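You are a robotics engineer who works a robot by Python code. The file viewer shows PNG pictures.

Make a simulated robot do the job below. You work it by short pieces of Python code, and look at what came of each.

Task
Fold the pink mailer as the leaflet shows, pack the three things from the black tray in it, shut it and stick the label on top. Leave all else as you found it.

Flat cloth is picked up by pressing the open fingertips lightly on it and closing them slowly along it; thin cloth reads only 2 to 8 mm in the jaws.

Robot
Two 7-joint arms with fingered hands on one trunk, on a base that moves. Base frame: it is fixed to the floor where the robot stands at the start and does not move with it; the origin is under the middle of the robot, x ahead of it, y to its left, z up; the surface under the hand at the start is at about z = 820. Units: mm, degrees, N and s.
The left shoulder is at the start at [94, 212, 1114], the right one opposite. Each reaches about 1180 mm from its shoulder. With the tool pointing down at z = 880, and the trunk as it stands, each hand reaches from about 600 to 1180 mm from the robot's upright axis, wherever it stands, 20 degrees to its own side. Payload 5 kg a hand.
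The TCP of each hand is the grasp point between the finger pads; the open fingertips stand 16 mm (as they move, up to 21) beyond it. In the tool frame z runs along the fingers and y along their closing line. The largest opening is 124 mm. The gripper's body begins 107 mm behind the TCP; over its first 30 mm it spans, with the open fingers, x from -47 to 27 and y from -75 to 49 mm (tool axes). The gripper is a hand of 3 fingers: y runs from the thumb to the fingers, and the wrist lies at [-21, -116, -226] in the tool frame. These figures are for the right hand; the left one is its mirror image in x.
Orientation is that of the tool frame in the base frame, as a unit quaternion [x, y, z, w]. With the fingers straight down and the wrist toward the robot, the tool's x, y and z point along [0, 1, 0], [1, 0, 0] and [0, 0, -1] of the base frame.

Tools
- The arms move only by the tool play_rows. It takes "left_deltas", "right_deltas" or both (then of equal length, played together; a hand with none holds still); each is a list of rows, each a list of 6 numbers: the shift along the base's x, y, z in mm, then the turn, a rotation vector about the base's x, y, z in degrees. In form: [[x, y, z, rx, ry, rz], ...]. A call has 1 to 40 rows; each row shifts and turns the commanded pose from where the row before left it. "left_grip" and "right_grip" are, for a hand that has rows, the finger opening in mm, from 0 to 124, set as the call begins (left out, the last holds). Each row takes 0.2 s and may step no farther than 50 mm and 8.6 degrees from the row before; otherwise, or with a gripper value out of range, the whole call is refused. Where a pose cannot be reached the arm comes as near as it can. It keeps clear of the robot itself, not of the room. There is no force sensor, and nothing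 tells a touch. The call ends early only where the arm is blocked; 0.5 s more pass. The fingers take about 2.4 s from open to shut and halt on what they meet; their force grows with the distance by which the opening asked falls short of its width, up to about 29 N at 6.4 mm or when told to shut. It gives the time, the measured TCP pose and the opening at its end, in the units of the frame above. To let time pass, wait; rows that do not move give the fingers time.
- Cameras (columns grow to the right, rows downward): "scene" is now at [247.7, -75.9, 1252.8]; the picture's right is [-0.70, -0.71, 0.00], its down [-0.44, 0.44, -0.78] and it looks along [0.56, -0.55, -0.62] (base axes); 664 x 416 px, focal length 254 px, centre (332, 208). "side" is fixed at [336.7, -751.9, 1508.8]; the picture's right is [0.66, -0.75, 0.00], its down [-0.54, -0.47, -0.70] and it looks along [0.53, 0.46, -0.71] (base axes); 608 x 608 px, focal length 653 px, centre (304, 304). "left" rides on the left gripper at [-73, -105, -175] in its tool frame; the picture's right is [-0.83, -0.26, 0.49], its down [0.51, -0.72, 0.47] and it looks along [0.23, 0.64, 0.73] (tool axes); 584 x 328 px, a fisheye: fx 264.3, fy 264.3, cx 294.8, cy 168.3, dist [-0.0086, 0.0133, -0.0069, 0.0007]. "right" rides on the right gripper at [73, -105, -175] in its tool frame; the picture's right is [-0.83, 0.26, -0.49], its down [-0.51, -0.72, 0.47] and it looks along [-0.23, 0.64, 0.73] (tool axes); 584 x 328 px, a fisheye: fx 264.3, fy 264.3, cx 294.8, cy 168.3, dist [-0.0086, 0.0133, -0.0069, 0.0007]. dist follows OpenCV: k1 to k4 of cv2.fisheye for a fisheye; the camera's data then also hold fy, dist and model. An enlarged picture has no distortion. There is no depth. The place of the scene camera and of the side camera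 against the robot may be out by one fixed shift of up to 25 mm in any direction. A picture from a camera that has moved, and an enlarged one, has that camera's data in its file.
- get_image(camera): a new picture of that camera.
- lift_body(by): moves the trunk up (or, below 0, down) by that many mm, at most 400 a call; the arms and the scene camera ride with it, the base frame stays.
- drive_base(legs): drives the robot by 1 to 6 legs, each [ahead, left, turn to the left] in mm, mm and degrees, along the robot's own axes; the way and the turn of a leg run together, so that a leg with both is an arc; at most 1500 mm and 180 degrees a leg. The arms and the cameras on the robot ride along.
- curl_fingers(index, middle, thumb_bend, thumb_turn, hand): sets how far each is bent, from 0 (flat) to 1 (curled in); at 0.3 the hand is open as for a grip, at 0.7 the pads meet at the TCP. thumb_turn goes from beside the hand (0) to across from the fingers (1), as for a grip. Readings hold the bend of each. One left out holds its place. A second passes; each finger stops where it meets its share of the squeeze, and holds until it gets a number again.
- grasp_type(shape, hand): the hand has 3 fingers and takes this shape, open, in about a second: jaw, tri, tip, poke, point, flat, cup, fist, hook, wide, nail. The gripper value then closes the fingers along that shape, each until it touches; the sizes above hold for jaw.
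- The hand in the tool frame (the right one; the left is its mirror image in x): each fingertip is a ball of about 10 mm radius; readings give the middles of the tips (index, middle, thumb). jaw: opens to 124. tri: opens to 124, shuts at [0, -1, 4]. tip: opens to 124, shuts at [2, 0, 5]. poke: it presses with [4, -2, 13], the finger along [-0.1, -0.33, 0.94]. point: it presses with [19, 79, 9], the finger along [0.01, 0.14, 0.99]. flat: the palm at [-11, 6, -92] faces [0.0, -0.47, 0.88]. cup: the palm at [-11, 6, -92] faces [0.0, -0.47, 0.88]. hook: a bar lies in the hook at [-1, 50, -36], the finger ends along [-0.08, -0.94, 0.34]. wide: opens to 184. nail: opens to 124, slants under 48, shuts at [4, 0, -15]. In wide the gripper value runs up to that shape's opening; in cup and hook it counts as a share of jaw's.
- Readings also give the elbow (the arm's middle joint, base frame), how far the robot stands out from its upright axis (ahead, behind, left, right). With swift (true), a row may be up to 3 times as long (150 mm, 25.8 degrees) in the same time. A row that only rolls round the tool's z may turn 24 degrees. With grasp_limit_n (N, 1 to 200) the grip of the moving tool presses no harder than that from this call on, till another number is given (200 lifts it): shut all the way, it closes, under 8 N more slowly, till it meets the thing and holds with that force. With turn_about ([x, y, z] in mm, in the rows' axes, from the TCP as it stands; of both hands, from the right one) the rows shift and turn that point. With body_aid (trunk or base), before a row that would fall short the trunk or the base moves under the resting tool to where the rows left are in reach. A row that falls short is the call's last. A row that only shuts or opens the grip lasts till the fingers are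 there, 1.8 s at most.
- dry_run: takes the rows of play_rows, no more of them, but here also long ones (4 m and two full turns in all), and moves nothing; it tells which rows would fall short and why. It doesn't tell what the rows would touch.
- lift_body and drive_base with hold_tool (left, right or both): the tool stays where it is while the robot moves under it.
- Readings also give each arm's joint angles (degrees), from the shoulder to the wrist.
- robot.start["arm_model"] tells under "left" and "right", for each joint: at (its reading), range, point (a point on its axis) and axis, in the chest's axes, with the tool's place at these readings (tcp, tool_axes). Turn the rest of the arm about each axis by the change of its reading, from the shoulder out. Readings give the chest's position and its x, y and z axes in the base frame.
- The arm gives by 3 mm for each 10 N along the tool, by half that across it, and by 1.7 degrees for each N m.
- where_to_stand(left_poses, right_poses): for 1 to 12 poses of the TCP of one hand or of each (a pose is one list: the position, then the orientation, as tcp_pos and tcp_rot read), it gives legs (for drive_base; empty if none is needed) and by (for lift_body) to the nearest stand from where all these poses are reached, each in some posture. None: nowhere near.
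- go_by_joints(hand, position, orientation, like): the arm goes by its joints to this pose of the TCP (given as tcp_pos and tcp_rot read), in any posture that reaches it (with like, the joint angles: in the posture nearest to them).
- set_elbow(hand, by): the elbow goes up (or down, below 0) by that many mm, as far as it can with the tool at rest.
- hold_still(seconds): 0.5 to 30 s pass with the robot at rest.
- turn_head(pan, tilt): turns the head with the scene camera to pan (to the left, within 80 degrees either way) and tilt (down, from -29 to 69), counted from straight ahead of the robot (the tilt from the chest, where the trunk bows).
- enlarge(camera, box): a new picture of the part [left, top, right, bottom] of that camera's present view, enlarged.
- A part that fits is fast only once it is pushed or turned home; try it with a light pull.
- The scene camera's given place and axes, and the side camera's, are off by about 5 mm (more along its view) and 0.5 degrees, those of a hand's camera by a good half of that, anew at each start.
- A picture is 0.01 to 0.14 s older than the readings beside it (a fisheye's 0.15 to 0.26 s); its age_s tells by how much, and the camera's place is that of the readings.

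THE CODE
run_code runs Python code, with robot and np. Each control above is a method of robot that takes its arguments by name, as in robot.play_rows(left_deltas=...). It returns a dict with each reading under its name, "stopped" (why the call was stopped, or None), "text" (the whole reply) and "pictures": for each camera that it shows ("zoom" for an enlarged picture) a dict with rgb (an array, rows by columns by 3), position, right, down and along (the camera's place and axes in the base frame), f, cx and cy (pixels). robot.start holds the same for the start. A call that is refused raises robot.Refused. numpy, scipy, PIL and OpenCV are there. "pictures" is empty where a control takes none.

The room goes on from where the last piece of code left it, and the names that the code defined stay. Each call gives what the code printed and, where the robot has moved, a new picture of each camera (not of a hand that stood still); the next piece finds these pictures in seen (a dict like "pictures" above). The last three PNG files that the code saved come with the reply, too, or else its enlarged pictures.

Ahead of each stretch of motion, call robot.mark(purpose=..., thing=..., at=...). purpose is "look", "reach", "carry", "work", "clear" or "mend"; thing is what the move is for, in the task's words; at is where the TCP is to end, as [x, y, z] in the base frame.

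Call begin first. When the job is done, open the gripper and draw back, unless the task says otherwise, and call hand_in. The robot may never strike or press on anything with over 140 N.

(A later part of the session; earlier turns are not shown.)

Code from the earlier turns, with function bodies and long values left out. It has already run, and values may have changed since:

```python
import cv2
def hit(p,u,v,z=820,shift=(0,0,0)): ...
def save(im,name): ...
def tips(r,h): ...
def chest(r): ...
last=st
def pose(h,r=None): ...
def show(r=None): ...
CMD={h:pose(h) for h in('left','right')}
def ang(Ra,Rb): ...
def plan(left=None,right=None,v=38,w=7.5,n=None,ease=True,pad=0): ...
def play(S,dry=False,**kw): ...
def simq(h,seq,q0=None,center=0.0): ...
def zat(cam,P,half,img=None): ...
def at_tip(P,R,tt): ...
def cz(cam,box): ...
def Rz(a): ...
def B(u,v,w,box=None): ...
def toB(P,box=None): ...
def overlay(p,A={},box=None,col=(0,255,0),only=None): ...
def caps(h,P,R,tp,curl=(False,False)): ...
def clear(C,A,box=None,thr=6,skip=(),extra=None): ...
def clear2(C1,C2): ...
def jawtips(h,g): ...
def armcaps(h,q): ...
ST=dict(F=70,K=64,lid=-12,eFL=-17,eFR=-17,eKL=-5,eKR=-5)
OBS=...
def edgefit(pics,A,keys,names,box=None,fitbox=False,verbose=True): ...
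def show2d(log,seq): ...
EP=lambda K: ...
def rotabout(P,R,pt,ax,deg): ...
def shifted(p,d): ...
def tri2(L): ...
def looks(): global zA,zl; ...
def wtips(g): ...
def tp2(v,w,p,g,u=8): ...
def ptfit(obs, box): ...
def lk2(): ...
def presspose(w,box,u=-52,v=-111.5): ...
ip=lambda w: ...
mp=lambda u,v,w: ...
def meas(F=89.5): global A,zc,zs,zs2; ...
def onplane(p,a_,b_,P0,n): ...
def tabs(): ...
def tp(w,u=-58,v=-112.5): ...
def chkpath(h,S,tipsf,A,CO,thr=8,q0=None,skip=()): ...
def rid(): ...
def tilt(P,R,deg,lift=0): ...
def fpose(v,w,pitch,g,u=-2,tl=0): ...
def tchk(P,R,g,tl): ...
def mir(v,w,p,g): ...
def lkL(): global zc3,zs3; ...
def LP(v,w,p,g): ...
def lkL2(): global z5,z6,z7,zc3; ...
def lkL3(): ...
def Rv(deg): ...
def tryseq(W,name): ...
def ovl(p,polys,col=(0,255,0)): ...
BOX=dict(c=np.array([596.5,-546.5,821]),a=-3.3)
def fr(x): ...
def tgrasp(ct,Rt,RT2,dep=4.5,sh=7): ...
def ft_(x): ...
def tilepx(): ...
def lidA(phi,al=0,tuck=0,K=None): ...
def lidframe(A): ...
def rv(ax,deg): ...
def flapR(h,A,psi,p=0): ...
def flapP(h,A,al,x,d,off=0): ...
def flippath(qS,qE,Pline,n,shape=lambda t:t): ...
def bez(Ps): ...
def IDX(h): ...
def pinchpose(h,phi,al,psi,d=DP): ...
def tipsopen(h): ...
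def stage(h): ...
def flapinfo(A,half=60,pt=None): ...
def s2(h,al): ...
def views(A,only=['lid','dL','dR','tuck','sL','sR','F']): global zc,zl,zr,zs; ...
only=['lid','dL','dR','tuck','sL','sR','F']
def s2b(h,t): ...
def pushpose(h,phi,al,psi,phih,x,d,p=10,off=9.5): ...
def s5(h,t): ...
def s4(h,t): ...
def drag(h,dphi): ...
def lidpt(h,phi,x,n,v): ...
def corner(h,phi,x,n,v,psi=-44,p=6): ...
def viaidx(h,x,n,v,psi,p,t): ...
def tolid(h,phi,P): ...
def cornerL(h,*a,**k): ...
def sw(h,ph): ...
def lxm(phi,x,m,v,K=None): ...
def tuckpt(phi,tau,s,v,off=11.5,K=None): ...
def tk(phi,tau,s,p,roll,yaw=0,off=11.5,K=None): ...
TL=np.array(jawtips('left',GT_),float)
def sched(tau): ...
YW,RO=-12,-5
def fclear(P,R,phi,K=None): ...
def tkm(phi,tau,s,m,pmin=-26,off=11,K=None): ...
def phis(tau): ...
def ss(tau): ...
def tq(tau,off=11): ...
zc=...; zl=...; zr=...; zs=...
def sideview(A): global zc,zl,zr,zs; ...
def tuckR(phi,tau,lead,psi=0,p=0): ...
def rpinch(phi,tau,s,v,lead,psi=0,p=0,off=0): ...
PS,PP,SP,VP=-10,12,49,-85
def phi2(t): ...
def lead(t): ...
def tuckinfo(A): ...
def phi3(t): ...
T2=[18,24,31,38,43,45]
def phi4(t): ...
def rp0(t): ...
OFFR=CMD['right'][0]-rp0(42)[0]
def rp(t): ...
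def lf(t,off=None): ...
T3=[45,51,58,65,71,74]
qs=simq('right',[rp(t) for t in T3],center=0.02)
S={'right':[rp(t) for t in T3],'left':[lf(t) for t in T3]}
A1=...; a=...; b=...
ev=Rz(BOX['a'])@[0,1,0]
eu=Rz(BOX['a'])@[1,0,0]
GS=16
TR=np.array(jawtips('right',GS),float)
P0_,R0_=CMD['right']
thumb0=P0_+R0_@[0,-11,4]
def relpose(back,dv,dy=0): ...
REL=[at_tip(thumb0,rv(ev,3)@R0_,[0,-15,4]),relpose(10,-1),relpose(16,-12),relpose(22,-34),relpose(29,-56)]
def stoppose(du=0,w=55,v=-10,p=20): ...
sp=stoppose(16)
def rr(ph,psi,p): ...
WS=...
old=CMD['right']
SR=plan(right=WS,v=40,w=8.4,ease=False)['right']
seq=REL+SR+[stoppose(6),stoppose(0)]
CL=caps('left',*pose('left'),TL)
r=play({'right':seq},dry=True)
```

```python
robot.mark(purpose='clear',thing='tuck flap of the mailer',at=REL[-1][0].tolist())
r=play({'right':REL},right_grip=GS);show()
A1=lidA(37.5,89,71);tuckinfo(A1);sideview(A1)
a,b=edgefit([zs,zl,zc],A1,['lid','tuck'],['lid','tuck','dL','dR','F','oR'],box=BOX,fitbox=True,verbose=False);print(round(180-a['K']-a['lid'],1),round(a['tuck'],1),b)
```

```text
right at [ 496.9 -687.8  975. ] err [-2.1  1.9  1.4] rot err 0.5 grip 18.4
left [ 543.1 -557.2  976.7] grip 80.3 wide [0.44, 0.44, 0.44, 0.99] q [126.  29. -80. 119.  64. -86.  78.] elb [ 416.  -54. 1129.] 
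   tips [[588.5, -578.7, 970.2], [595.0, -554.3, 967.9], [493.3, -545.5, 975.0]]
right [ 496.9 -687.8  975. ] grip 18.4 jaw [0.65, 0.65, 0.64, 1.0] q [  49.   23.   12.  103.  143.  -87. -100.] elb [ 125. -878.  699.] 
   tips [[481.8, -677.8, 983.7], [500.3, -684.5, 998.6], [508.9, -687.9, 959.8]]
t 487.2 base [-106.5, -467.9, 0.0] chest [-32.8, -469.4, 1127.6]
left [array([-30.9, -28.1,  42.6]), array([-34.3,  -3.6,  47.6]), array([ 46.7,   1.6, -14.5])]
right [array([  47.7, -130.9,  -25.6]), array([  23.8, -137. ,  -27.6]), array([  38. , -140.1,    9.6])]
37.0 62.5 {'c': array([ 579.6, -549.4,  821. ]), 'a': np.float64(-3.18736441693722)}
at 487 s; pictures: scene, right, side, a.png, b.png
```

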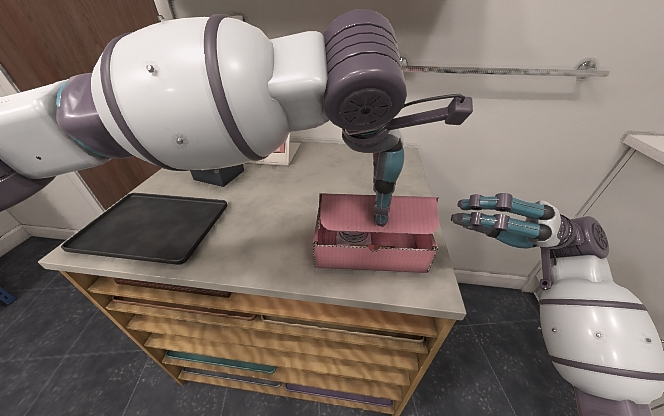

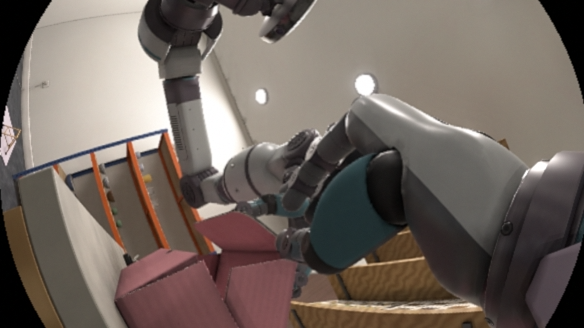

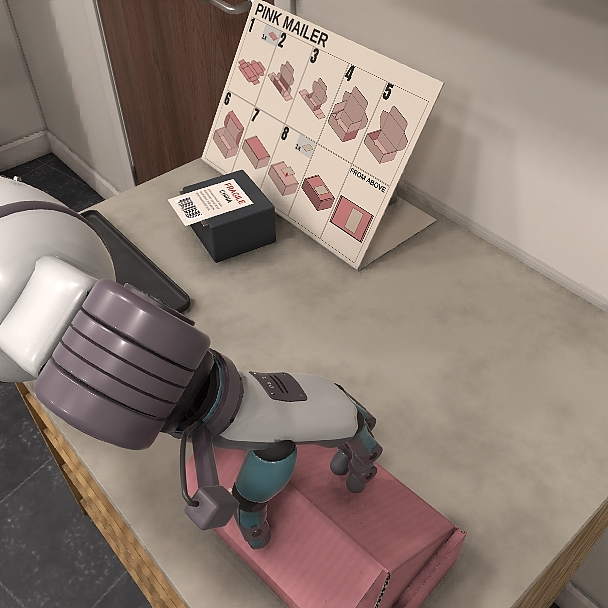

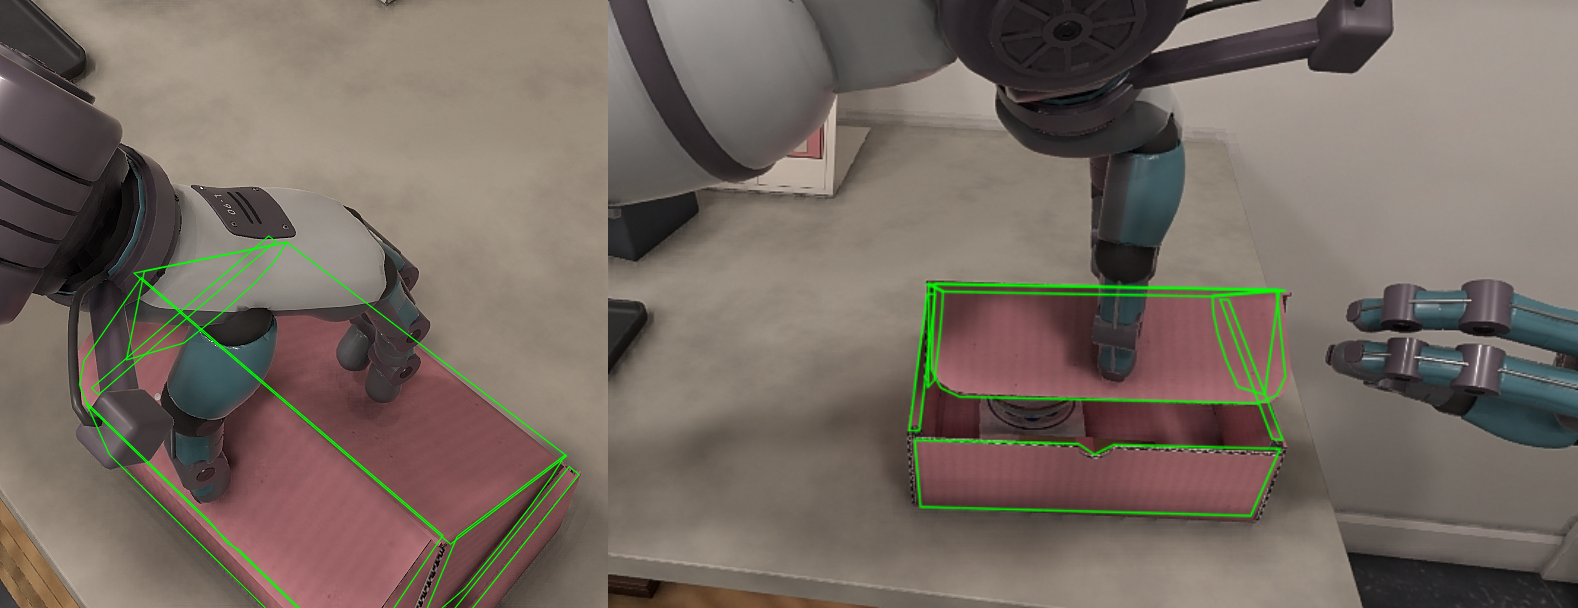

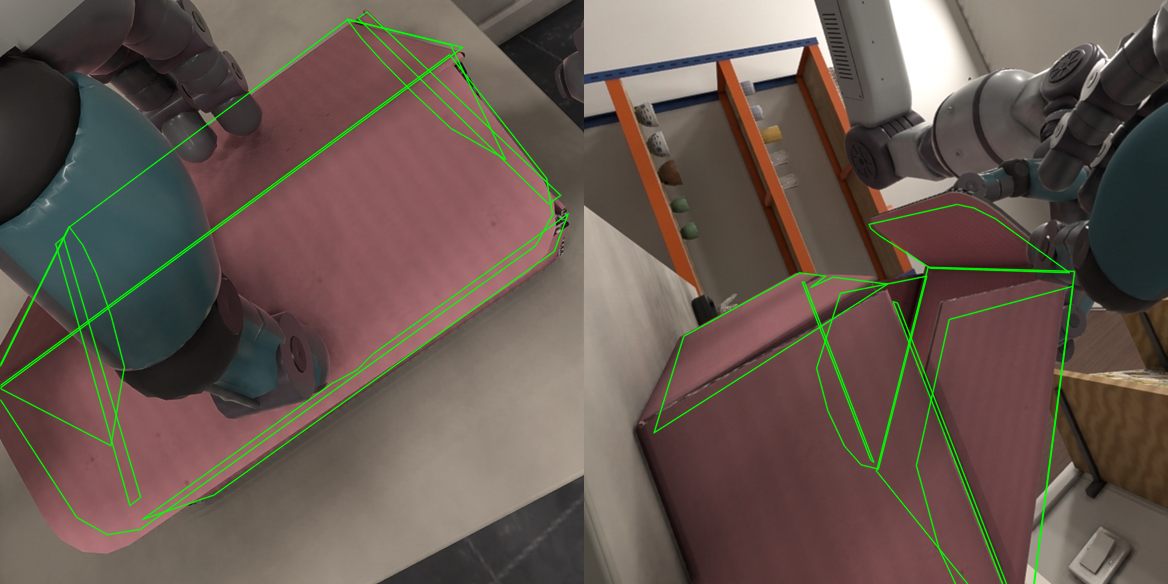

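```python
BOX['c']=np.array([579.6,-549.7,821]);BOX['a']=-3.0;ev=Rz(BOX['a'])@[0,1,0];eu=Rz(BOX['a'])@[1,0,0]
sp=stoppose(14)
WS=[(B(-30,-165,150),rr(0,-20,14)),(B(50,-165,135),rr(40,-32,16)),(B(118,-120,100),rr(72,-44,19)),(sp[0]+eu*10-ev*35+[0,0,12],rr(86,-49,20)),sp]
S=plan(right=WS,v=40,w=8.4,ease=True)
r=play(S,dry=True)
if 'every row is in reach' in r['text']:
    robot.mark(purpose='reach',thing='back wall of the mailer',at=stoppose(0)[0].tolist())
    r=play(S);show()
    A1=lidA(36.5,88,64)
    zs=zat('side',B(70,-30,70),110);zl=zat('left',B(-60,0,130),110);zr=zat('right',B(78,-30,60),120)
    o2=['lid','dR','tuck','sR','K','oR','F']
    save(np.hstack([overlay(zs,A1,only=o2),cv2.resize(overlay(zr,A1,only=o2),(int(608*zr['rgb'].shape[1]/zr['rgb'].shape[0]),608))]),'a.png')
    save(overlay(zl,A1,only=o2),'b.png')
    print([toB(np.array(t)).round(1) for t in tips(last,'right')])
```

```text
every row is in reach
right fingertips at the last pose, as now bent (base frame): [[703.0, -534.0, 884.0], [709.0, -541.0, 862.0], [681.0, -564.0, 877.0]]
right at [ 695.7 -553.   878.9] err [-1.8  0.7  1.5] rot err 0.6 grip 18.0
left [ 542.9 -557.3  976.4] grip 80.4 wide [0.44, 0.44, 0.44, 0.99] q [126.  29. -80. 119.  64. -86.  78.] elb [ 416.  -54. 1129.] 
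   tips [[588.3, -578.6, 969.9], [594.8, -554.3, 967.6], [493.1, -545.8, 974.7]]
right [ 695.7 -553.   878.9] grip 18.0 jaw [0.66, 0.65, 0.64, 1.0] q [ 90.  30. -43.  63. 124. -83.  -2.] elb [ 353. -899.  892.] 
   tips [[702.7, -536.6, 885.0], [709.0, -541.4, 862.5], [680.3, -564.7, 877.6]]
t 491.5 base [-106.4, -467.9, 0.0] chest [-32.8, -469.5, 1127.7]
[array([122.2,  19.5,  64. ]), array([128.8,  15. ,  41.5]), array([101.3,  -9.7,  56.6])]
at 492 s; pictures: scene, right, side, a.png, b.png
```

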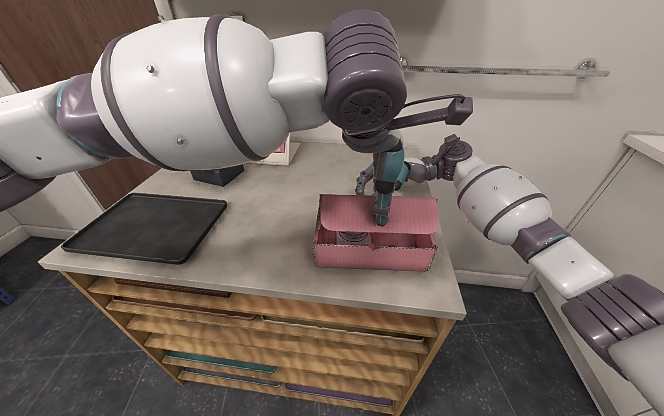

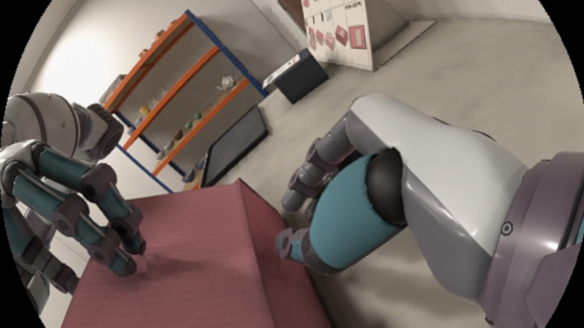

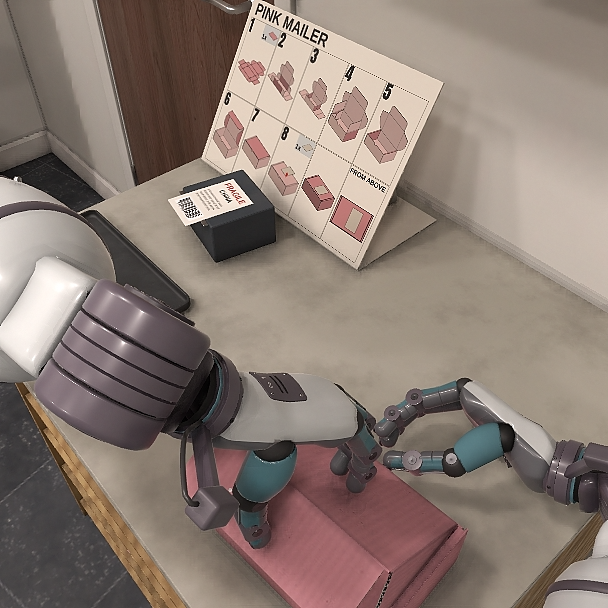

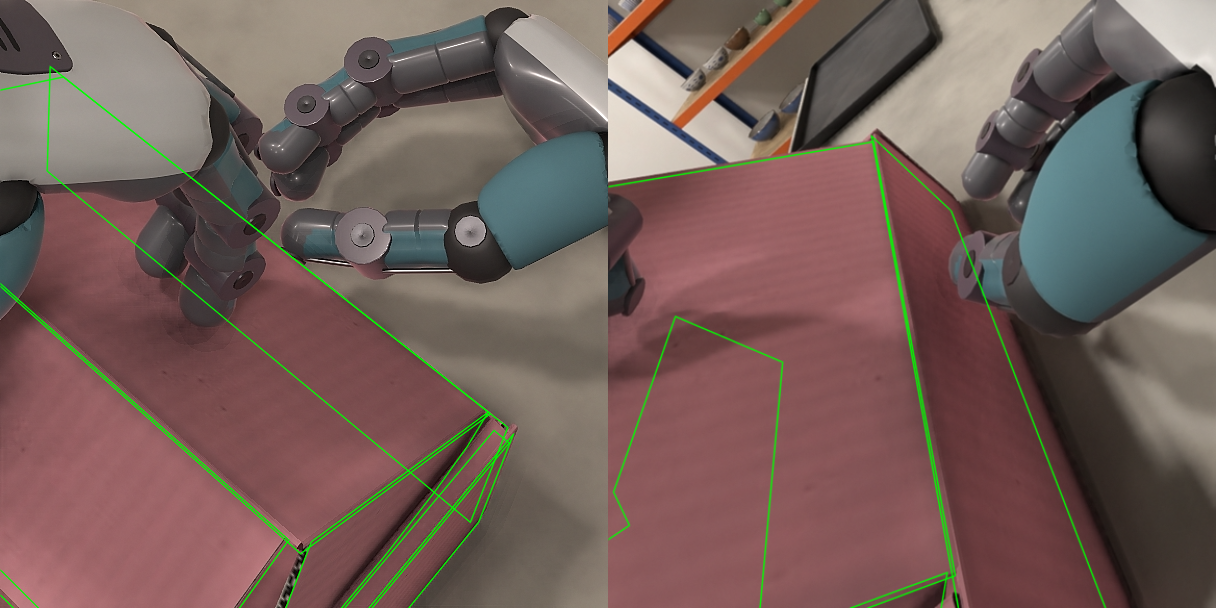

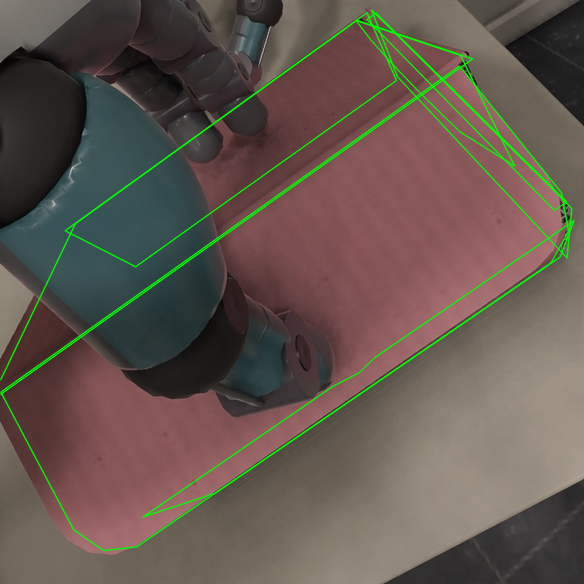

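```python
A1=lidA(36.5,88,64);tuckinfo(A1)
print([tolid('left',36.5,np.array(t)).round(1) for t in tips(last,'left')])
P_,R_=CMD['left'];print((Rz(-BOX['a'])@R_[:,2]).round(3))
YW=-11
def lf(t):
    return tkm(np.interp(t,[64,103],[36.5,33.5]),t,np.interp(t,[64,103],[44.5,39]),np.interp(t,[64,85,103],[16,14,10]),off=11)
print((lf(64)[0][0]-CMD['left'][0]).round(1),ang(lf(64)[0][1],CMD['left'][1]),[round(lf(t)[1],1) for t in(64,75,85,103)])
for t in(75,90,103): print(clear(caps('left',*lf(t)[0],TL),lidA(np.interp(t,[64,103],[36.5,33.5]),88,t),thr=8))
```

```text
left [array([-37.7, -28.4,  38.4]), array([-41.2,  -3.8,  42.9]), array([ 45.9,  -0.6, -10.5])]
right [array([-97.9,  19.5, 165.4]), array([-93.3,  15. , 188.5]), array([-75.9,  -9.7, 162.4])]
[array([ 99. , -17.1, -28.4]), array([ 93.4, -18.3,  -3.8]), array([179.6,  36.6,  -0.6])]
[-0.  -0.1 -1. ]
[ 1.   1.9 -0.3] 2.909581022735734 [-4.7, -2.2, -0.8, -2.2]
{'indextip-lid': 3, 'middletip-lid': 3, 'thumbtip-tuck': -3}
{'indextip-lid': 1, 'middletip-lid': 1, 'thumbtip-tuck': -3}
{'indextip-lid': -2, 'middletip-lid': -2, 'thumb2-lid': 6, 'thumb2-tuck': 3, 'thumbtip-tuck': -3}
at 492 s; pictures: none, as the robot has not moved
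```

```python
YW=-10.3
def lf0(t): return tk(np.interp(t,[64,103],[36.5,33.5]),t,np.interp(t,[64,103],[45.9,39.5]),-2,RO,YW,10.8)
OFFL=CMD['left'][0]-lf0(64)[0];print(OFFL.round(1),ang(lf0(64)[1],CMD['left'][1]))
def lf(t): P,R=lf0(t);return P+OFFL,R
Pr,Rr=CMD['right']
robot.mark(purpose='work',thing='tuck flap of the mailer',at=lf(103)[0].tolist())
S={'right':[(Pr-eu*d,Rr) for d in(4,7,8,8,8,8,8,8,8,8)],'left':[lf(t) for t in(64,64,66,71,78,85,92,98,102,103)]}
r=play(S);show()
A1=lidA(33.5,88,103);tuckinfo(A1)
def v3(A,b=None):
    global zs,zc,zl
    zs=zat('side',B(-20,-40,100),140);zc=zat('scene',B(-50,0,90),75);zl=zat('left',B(-75,-20,90),110)
    save(np.hstack([overlay(zs,A,b,only=only),cv2.resize(overlay(zc,A,b,only=only),(970,608))]),'a.png')
    save(np.hstack([zl['rgb'],overlay(zl,A,b,only=only)]),'b.png')
v3(A1)
```

```text
[ 0.  -2.6 -1.2] 0.13218591895444387
right at [ 687.7 -550.7  878.5] err [-1.9  2.6  1.1] rot err 0.5 grip 16.7
left at [ 557.9 -559.   950.7] err [-2.2  1.   2.8] rot err 0.8 grip 80.6
left [ 557.9 -559.   950.7] grip 80.6 wide [0.44, 0.44, 0.45, 0.99] q [125.  29. -82. 118.  61. -84.  78.] elb [ 418.  -56. 1118.] 
   tips [[604.6, -579.5, 944.8], [609.5, -555.4, 943.4], [506.8, -547.6, 949.1]]
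right [ 687.7 -550.7  878.5] grip 16.7 jaw [0.66, 0.65, 0.65, 1.0] q [ 89.  30. -42.  66. 124. -82.  -1.] elb [ 346. -904.  886.] 
   tips [[694.7, -534.3, 884.6], [701.1, -539.2, 862.1], [673.3, -562.0, 877.7]]
t 494.1 base [-106.4, -467.9, 0.0] chest [-33.8, -469.2, 1124.9]
left [array([  7.9, -28.5,  79.9]), array([ 7.9, -4.1, 83.8]), array([ 38.7,  -1.7, -14.7])]
right [array([ 33.6,  21.4, 183. ]), array([ 52.3,  16.8, 197.1]), array([ 47. ,  -7.3, 166.7])]
at 494 s; pictures: scene, right, left, side, a.png, b.png
```

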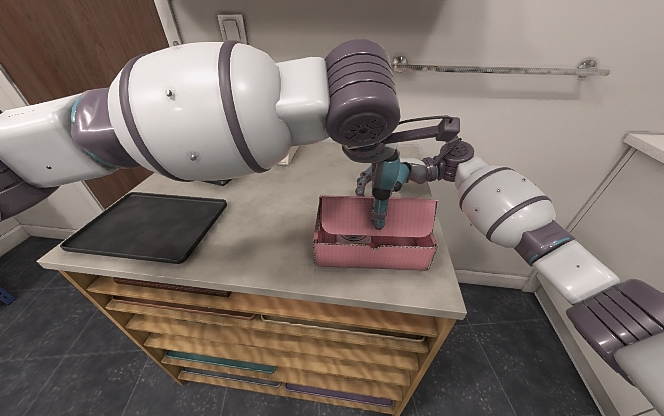

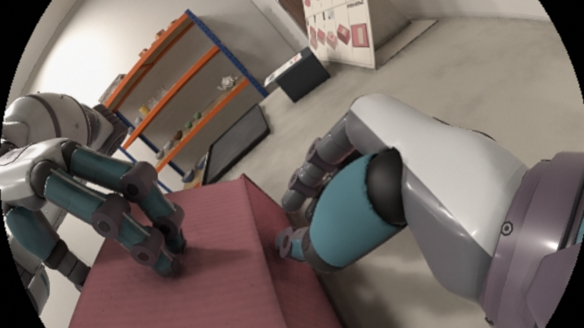

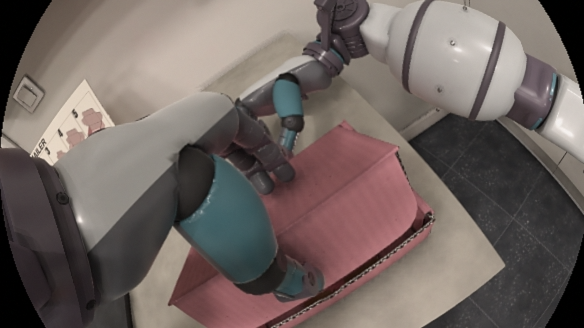

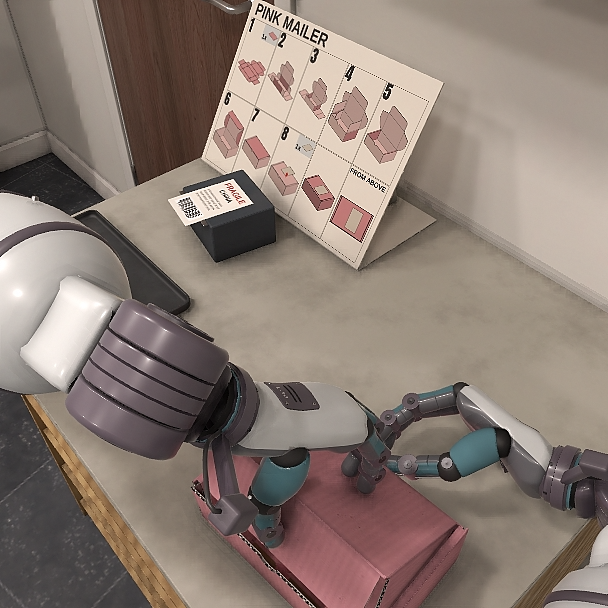

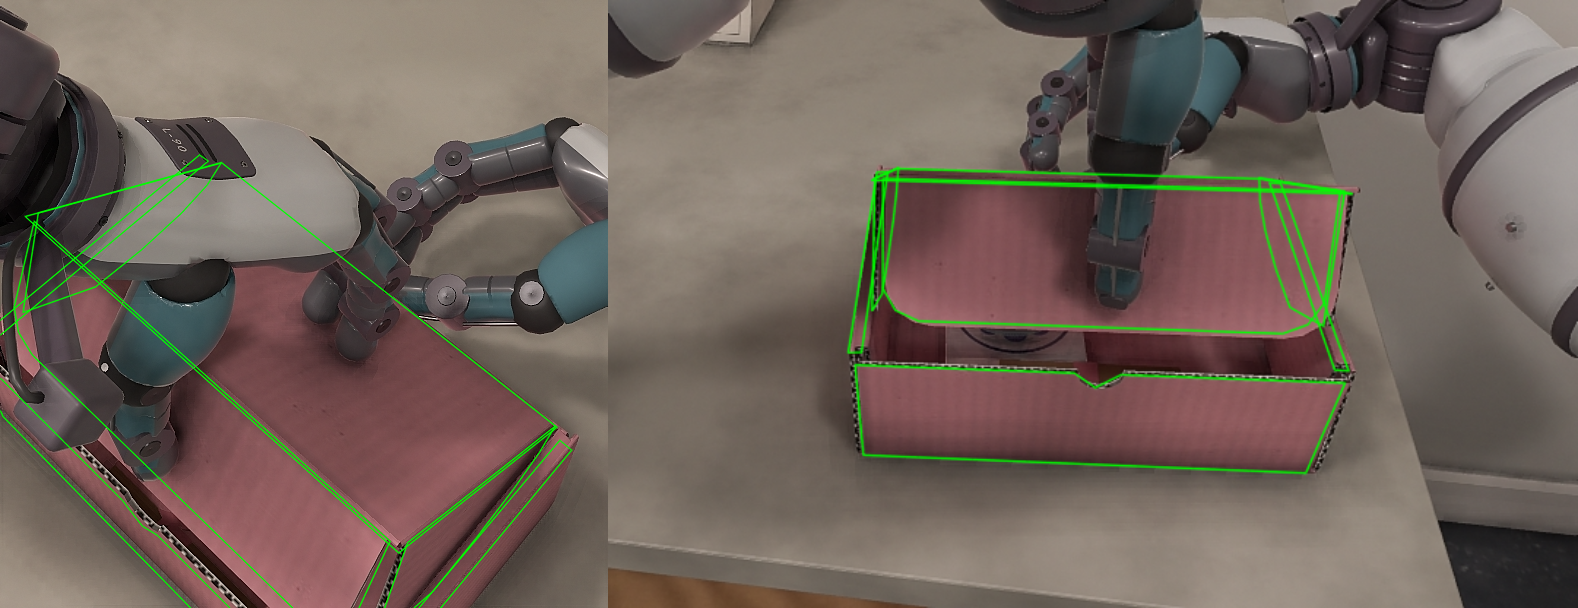

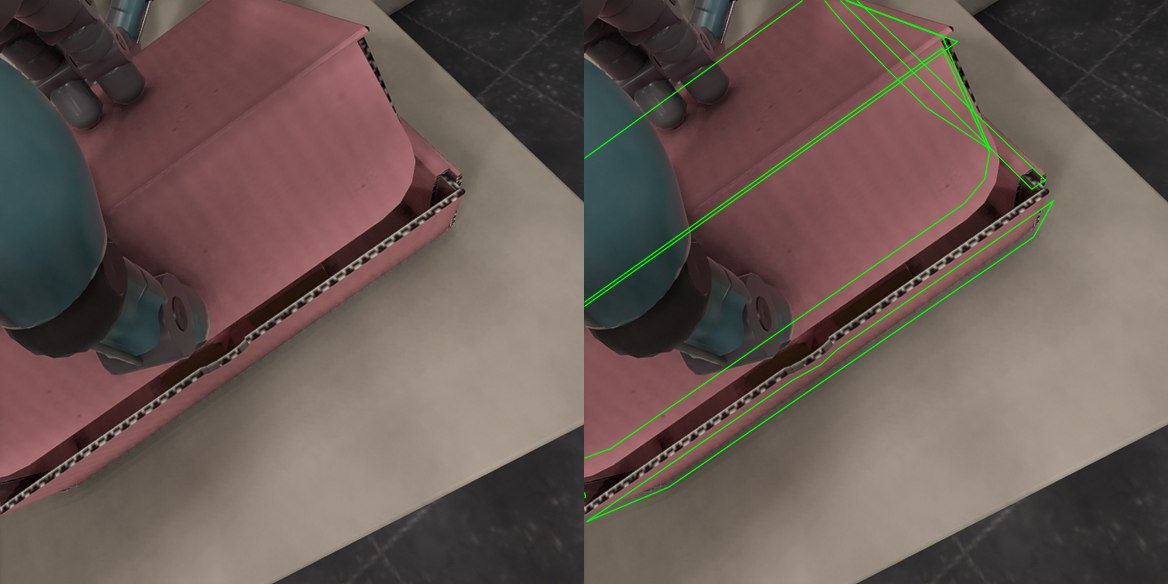

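```python
z1=cz('left',[325,195,445,315]);z2=zat('scene',B(-65,-60,90),30);z3=zat('side',B(-70,-10,90),55)
save(np.hstack([z1['rgb'],z3['rgb'][:584,:584]]),'a.png');save(z2['rgb'],'b.png')
for z in(z1,z2,z3): print(toB(z['position']).round())
```

```text
[-131.  -49.  314.]
[-420.   60.  434.]
[-242. -210.  692.]
at 495 s; pictures: a.png, b.png
```

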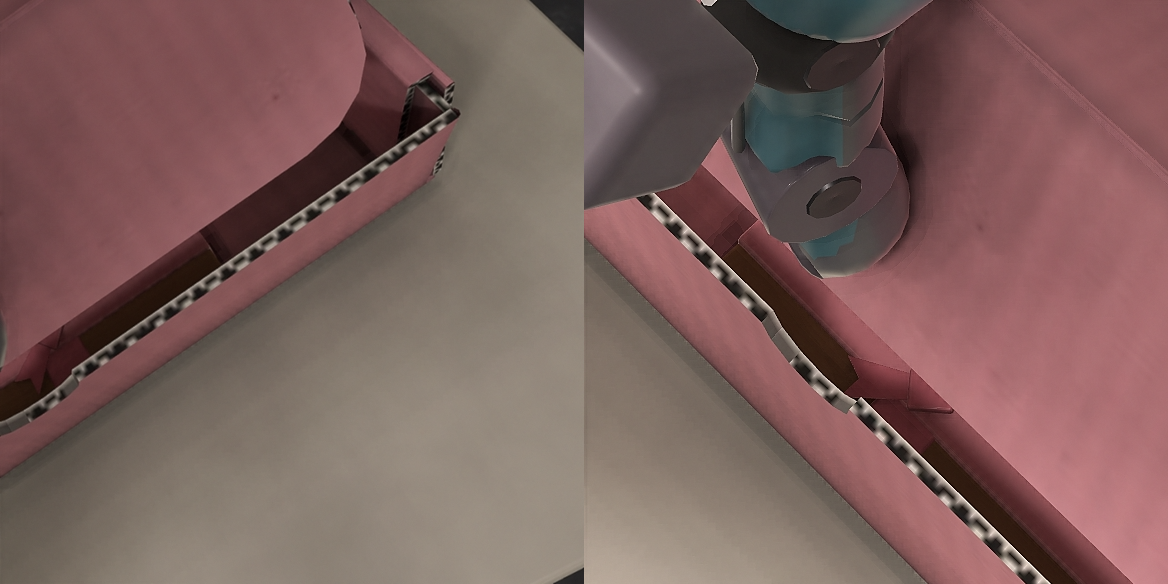

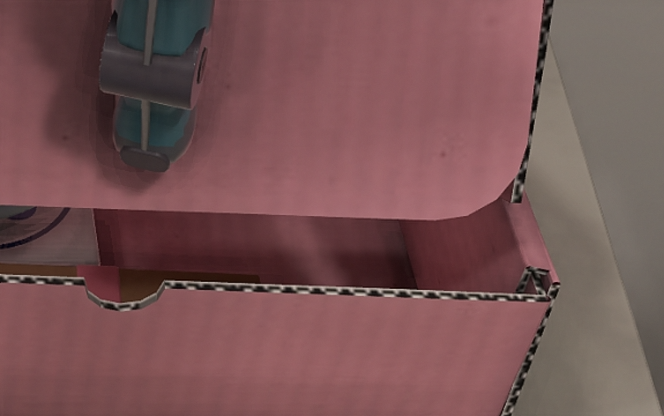

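```python
def uat(z,px,w=76): return toB(hit(z,px[0],px[1],821+w))
rows=[];rhs=[]
for z,te,we in((z1,[(200,232),(300,159)],[(200,279),(350,176)]),(z2,[(250,214),(400,219)],[(250,284),(400,289)]),(z3,[(1000-584,459),(1100-584,551)],[(900-584,434),(1000-584,531)])):
    T_=[uat(z,p) for p in te];W_=[uat(z,p) for p in we];c=toB(z['position'])
    ut=np.mean([t[0] for t in T_]);uw=np.mean([t[0] for t in W_]);sl=(ut-c[0])/(c[2]-76)
    print([t.round(1) for t in T_],[t.round(1) for t in W_],round(ut-uw,1),round(sl,2));rows.append([1,sl]);rhs.append(ut-uw)
s=np.linalg.lstsq(np.array(rows),np.array(rhs),rcond=None)[0];print('du,dh',s.round(1),(np.array(rows)@s-rhs).round(1))
```

```text
[array([-69.2, -53.5,  76. ]), array([-68.4, -82.4,  76. ])] [array([-77.5, -47.1,  76. ]), array([-77.4, -88.5,  76. ])] 8.7 0.26
[array([-52. , -40.3,  76. ]), array([-51.9, -82.9,  76. ])] [array([-79.5, -36.7,  76. ]), array([-79.3, -77.5,  76. ])] 27.5 1.03
[array([-68.3, -34.3,  76. ]), array([-67.6, -56.8,  76. ])] [array([-77.1, -19.1,  76. ]), array([-76.8, -42.6,  76. ])] 9.0 0.28
du,dh [ 2.1 24.6] [-0.1 -0.   0.1]
at 495 s; pictures: none, as the robot has not moved
```

```python
HH=B(80.5,0,76.3)
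P1,R1=CMD['left'];nin=np.cos(np.radians(27))*eu-np.sin(np.radians(27))*np.array([0,0,1.])
def down(dphi,push): 
    P,R=P1+nin*push,R1
    # keep the fingertips' place on the lid while the thumb goes in: turn a little about the fingertips
    f0=P1+R1@TL[1];th=P+R@TL[2];Q=rv(ev,-dphi)
    R=rv(ev,-push*0.36)@R1;P=th-R@TL[2]
    return HH+Q@(P-HH),Q@R
for pu in(0,6): P,R=down(0,pu);print([tolid('left',34,P+R@t).round(1) for t in TL])
robot.mark(purpose='work',thing='lid of the mailer',at=down(14,6)[0].tolist())
r=play({'left':[down(0,2),down(0.5,4.5),down(2,6),down(4.5,6),down(6,6),down(6.5,6)]});show()
z1=zat('left',B(-75,-50,80),60);z2=zat('scene',B(-65,-60,90),30);z3=zat('side',B(-70,-10,90),55)
save(np.hstack([z1['rgb'],z3['rgb'][:584,:584]]),'a.png');save(z2['rgb'],'b.png')
```

```text
[array([ 67.2,  -8.5, -28.6]), array([62.3, -8.5, -5.1]), array([150.5,  43.2,  -2.6])]
[array([ 63.3, -12.3, -28.6]), array([ 58.3, -12.6,  -5.1]), array([144.5,  42.4,  -2.6])]
left at [ 559.8 -558.5  936.2] err [-0.5  1.6  0.1] rot err 0.5 grip 79.7
left [ 559.8 -558.5  936.2] grip 79.7 wide [0.44, 0.44, 0.44, 0.99] q [123.  30. -84. 122.  50. -83.  81.] elb [ 418.  -51. 1104.] 
   tips [[606.8, -579.1, 936.6], [611.6, -554.2, 935.4], [511.8, -547.0, 927.0]]
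right [ 688.7 -552.4  877.4] grip 16.7 jaw [0.66, 0.65, 0.65, 1.0] q [ 89.  30. -42.  66. 124. -82.  -1.] elb [ 346. -902.  886.] 
   tips [[695.7, -536.0, 883.5], [702.1, -540.9, 861.0], [673.7, -563.4, 875.8]]
t 496.4 base [-106.4, -467.9, 0.0] chest [-32.3, -469.5, 1125.8]
at 497 s; pictures: scene, left, side, a.png, b.png
```

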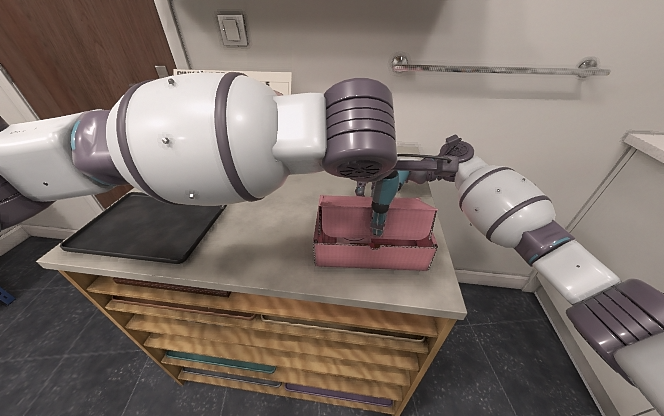

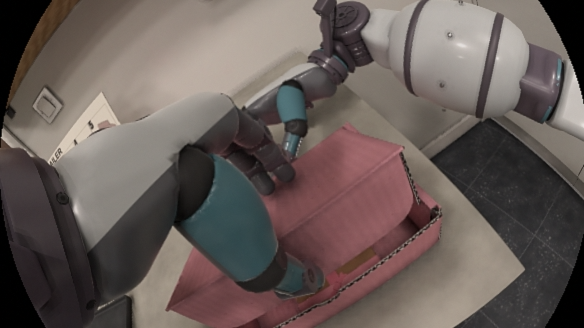

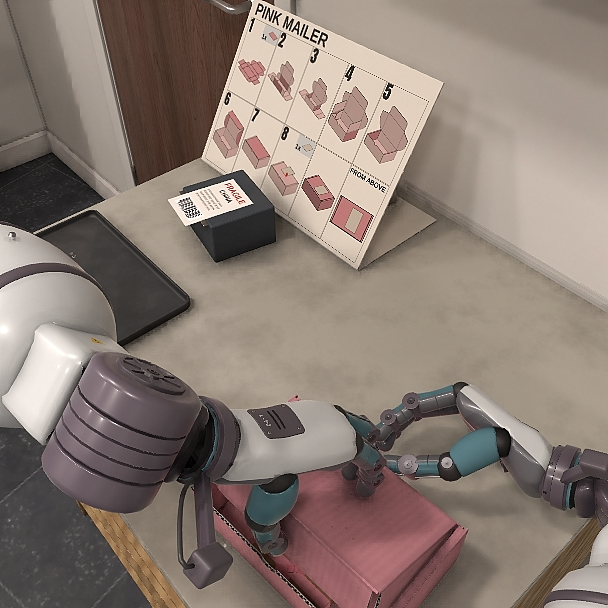

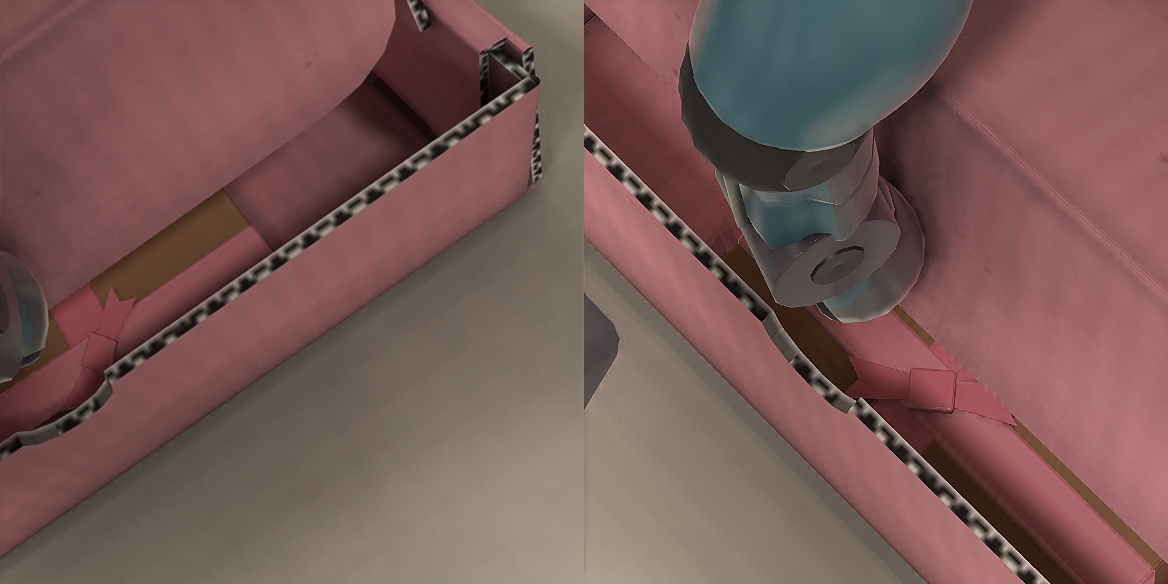

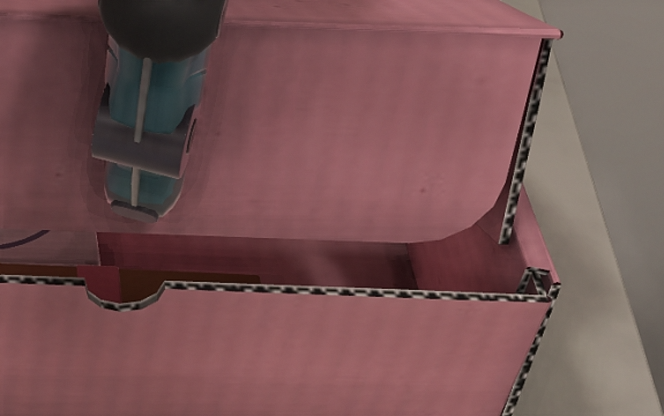

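```python
def tuckedge(obs):
    rows=[];rhs=[]
    for z,te,we in obs:
        T_=[uat(z,p) for p in te];W_=[uat(z,p) for p in we];c=toB(z['position'])
        ut=np.mean([t[0] for t in T_]);uw=np.mean([t[0] for t in W_]);sl=(ut-c[0])/(c[2]-76)
        print(round(ut,1),round(uw,1),round(sl,2));rows.append([1,sl]);rhs.append(ut-uw)
    s=np.linalg.lstsq(np.array(rows),np.array(rhs),rcond=None)[0];print('du,dh',s.round(1),(np.array(rows)@s-rhs).round(1))
tuckedge(((z1,[(200,206),(300,134)],[(200,304),(400,163)]),(z2,[(250,237),(400,242)],[(250,284),(400,289)]),(z3,[(1000-584,403),(1100-584,494)],[(900-584,434),(1000-584,531)])))
print([toB(np.array(t)).round(1) for t in tips(last,'left')])
BOX['c']=BOX['c']+eu*3;ST['K']=89.5;ST['F']=87
v3(lidA(29.5,88,108))
```

```text
-60.8 -77.3 0.45
-61.1 -79.2 1.0
-61.1 -77.0 0.29
du,dh [15.   3.2] [-0.1  0.   0.1]
[array([ 28.7, -28. , 115.6]), array([ 32.2,  -2.8, 114.4]), array([-67.9,  -0.8, 106. ])]
at 497 s; pictures: a.png, b.png
```

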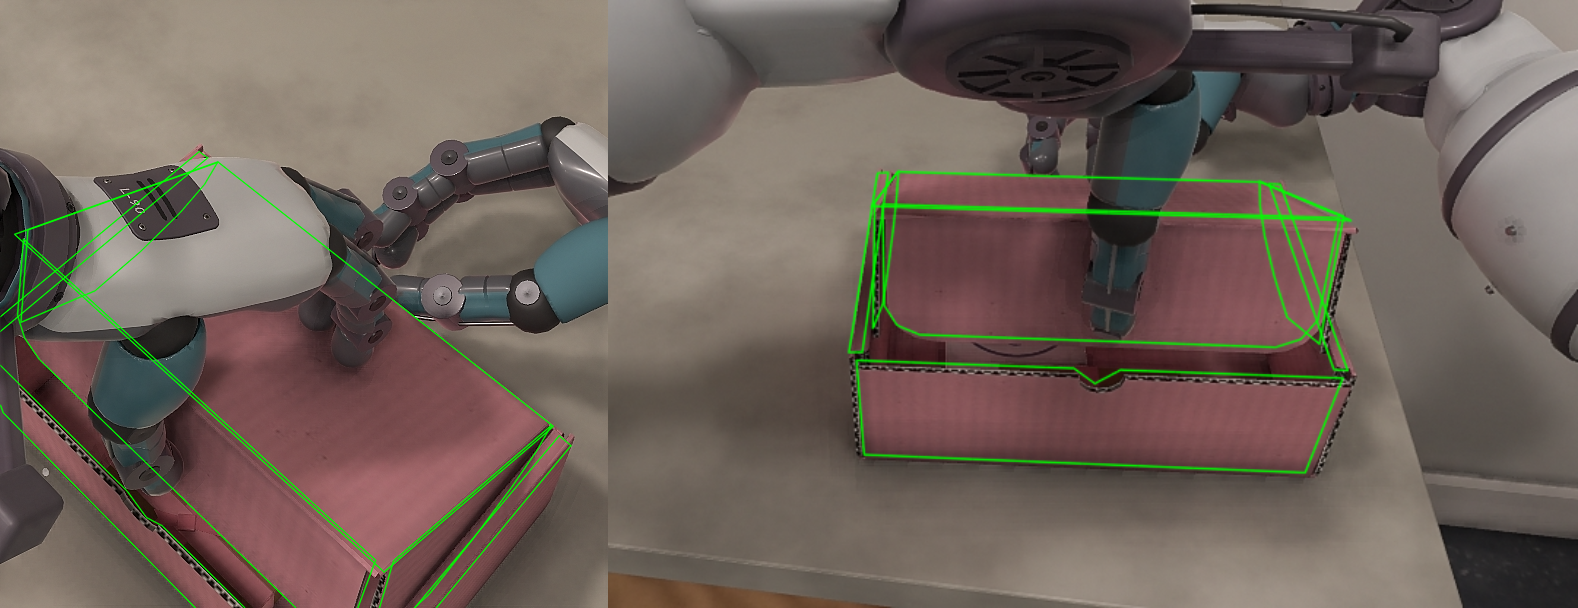

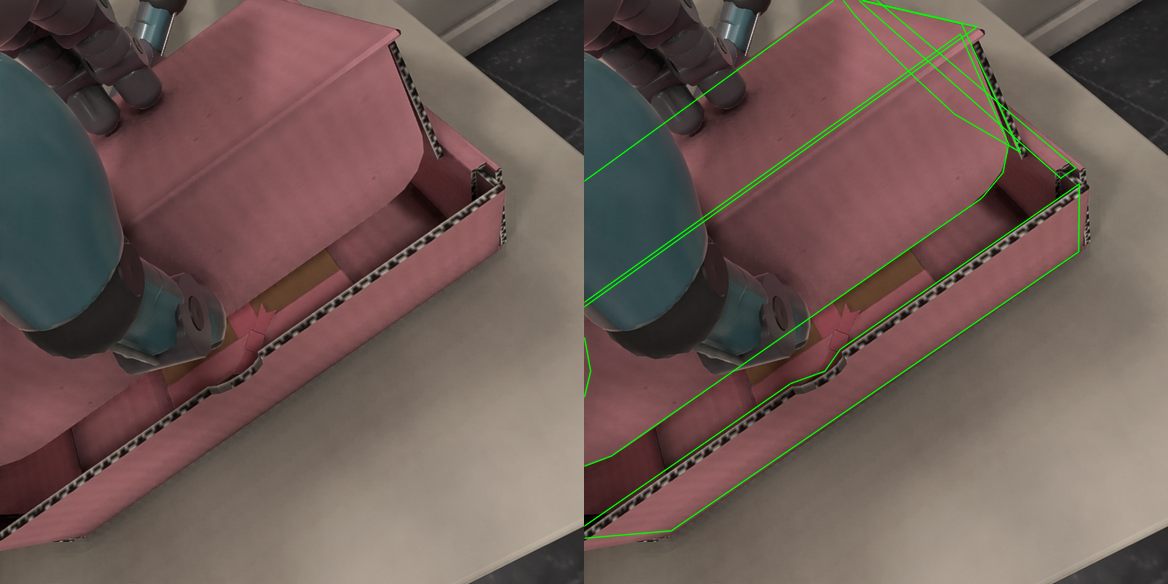

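```python
ST['K']=89.5
P1,R1=CMD['left'];Pm,Rm=pose('left');FT=(TL[0]+TL[1])/2
print(tolid('left',28,Pm+Rm@FT).round(1),tolid('left',28,Pm+Rm@TL[2]).round(1))
f0=tolid('left',28,P1+R1@FT);th0=tolid('left',28,P1+R1@TL[2]);TH0=np.degrees(np.arctan2(th0[1]-f0[1],th0[0]-f0[0]));print(f0,TH0)
def lidpress(phi,x,theta,m=None):
    R=rv(ev,-((28-phi)+(theta-TH0)))@R1
    return at_tip(lxm(phi,x,-f0[1] if m is None else m,f0[2]),R,FT)
print(ang(lidpress(28,f0[0],TH0)[1],R1),(lidpress(28,f0[0],TH0)[0]-P1).round(1))
x0=f0[0]
C1=[(26.5,x0,TH0),(24,x0+1,TH0),(21.5,x0+2,TH0-1.5),(19,x0+6,27),(16,x0+10,20),(12.5,x0+13,14),(9.5,x0+14,9),(7.5,x0+14,7)]
for c in C1:
    P,R=lidpress(*c);print(np.round(c,1),toB(P+R@TL[2]).round(1),tolid('left',c[0],P+R@TL[2]).round(),clear(caps('left',P,R,TL),lidA(c[0],89,np.interp(c[0],[0,25],[90,100])),thr=6))
r=play({'left':[lidpress(*c) for c in C1]},dry=True)
```

```text
[ 61.7 -11.  -15.3] [145.3  44.   -1. ]
[ 61.3 -11.5 -16.8] 33.74745584530143
0.0 [ 0. -0.  0.]
[26.5 61.3 33.7] [-71.9  -2.6 101.4] [145.  44.  -3.] {'indextip-lid': -1, 'middletip-lid': 0, 'thumb2-lid': 3, 'thumb2-tuck': -3, 'thumbtip-tuck': -11}
[24.  62.3 33.7] [-73.7  -2.6  95.3] [146.  44.  -3.] {'indextip-lid': -1, 'middletip-lid': 0, 'thumb2-lid': 3, 'thumb2-tuck': -2, 'thumbtip-tuck': -11}
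[21.5 63.3 32.2] [-75.9  -2.6  91.6] [148.  42.  -3.] {'indextip-lid': -1, 'middletip-lid': 0, 'thumb2-lid': 4, 'thumb2-tuck': -1, 'thumbtip-F': 5, 'thumbtip-tuck': -9}
[19.  67.3 27. ] [-81.9  -2.6  95.3] [156.  34.  -3.] {'indextip-lid': 0, 'middletip-lid': -1, 'thumb2-tuck': 4, 'thumbtip-tuck': -3}
[16.  71.3 20. ] [-88.1  -2.6 100.1] [165.  23.  -3.] {'indextip-lid': 0, 'middletip-lid': -1, 'thumbtip-tuck': 4}
[12.5 74.3 14. ] [-93.   -2.6 101.1] [171.  13.  -3.] {'indextip-lid': 0, 'middletip-lid': -1}
[ 9.5 75.3  9. ] [-95.3  -2.6 101. ] [174.   4.  -3.] {'indextip-lid': 0, 'middletip-lid': -1}
[ 7.5 75.3  7. ] [-96.1  -2.6  98.5] [175.   1.  -3.] {'indextip-lid': 0, 'middletip-lid': -1}
every row is in reach
left fingertips at the last pose, as now bent (base frame): [[582.0, -578.0, 920.0], [587.0, -554.0, 917.0], [487.0, -546.0, 920.0]]
at 497 s; pictures: scene, side
```

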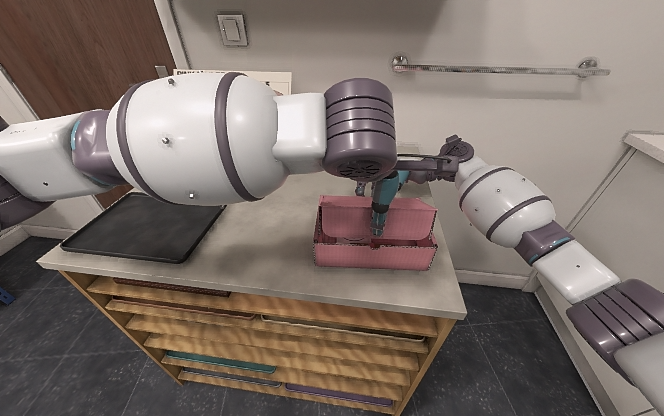

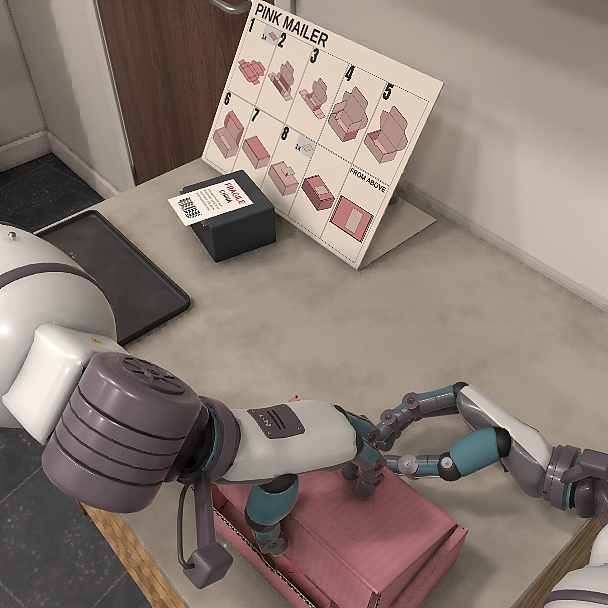

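```python
robot.mark(purpose='work',thing='lid of the mailer',at=lidpress(7.5,75,7)[0].tolist())
r=play({'left':[lidpress(*c) for c in [(26.5,x0,TH0),(23.5,x0,TH0),(21.2,x0+1,TH0-1)]]});show()
z1=zat('left',B(-75,-50,80),60);z2=zat('scene',B(-65,-20,90),55);z3=zat('side',B(-70,-10,90),55)
save(np.hstack([z1['rgb'],z3['rgb'][:584,:584]]),'a.png');save(overlay(z2,lidA(21.5,88,106),only=['lid','tuck','F']),'b.png')
```

```text
left at [ 553.6 -559.4  927.7] err [-1.8  0.4  2.3] rot err 0.4 grip 80.6
left [ 553.6 -559.4  927.7] grip 80.6 wide [0.44, 0.44, 0.44, 0.99] q [122.  30. -86. 126.  41. -84.  84.] elb [ 414.  -48. 1099.] 
   tips [[600.3, -580.0, 933.1], [606.4, -555.6, 932.4], [505.6, -547.9, 913.9]]
right [ 689.  -552.5  877.5] grip 17.5 jaw [0.66, 0.65, 0.64, 1.0] q [ 89.  30. -42.  65. 124. -82.  -1.] elb [ 342. -898.  891.] 
   tips [[696.0, -536.1, 883.6], [702.4, -541.0, 861.1], [674.0, -563.5, 875.9]]
t 497.6 base [-106.4, -467.9, 0.0] chest [-32.8, -469.8, 1127.6]
at 498 s; pictures: scene, left, side, a.png, b.png
```

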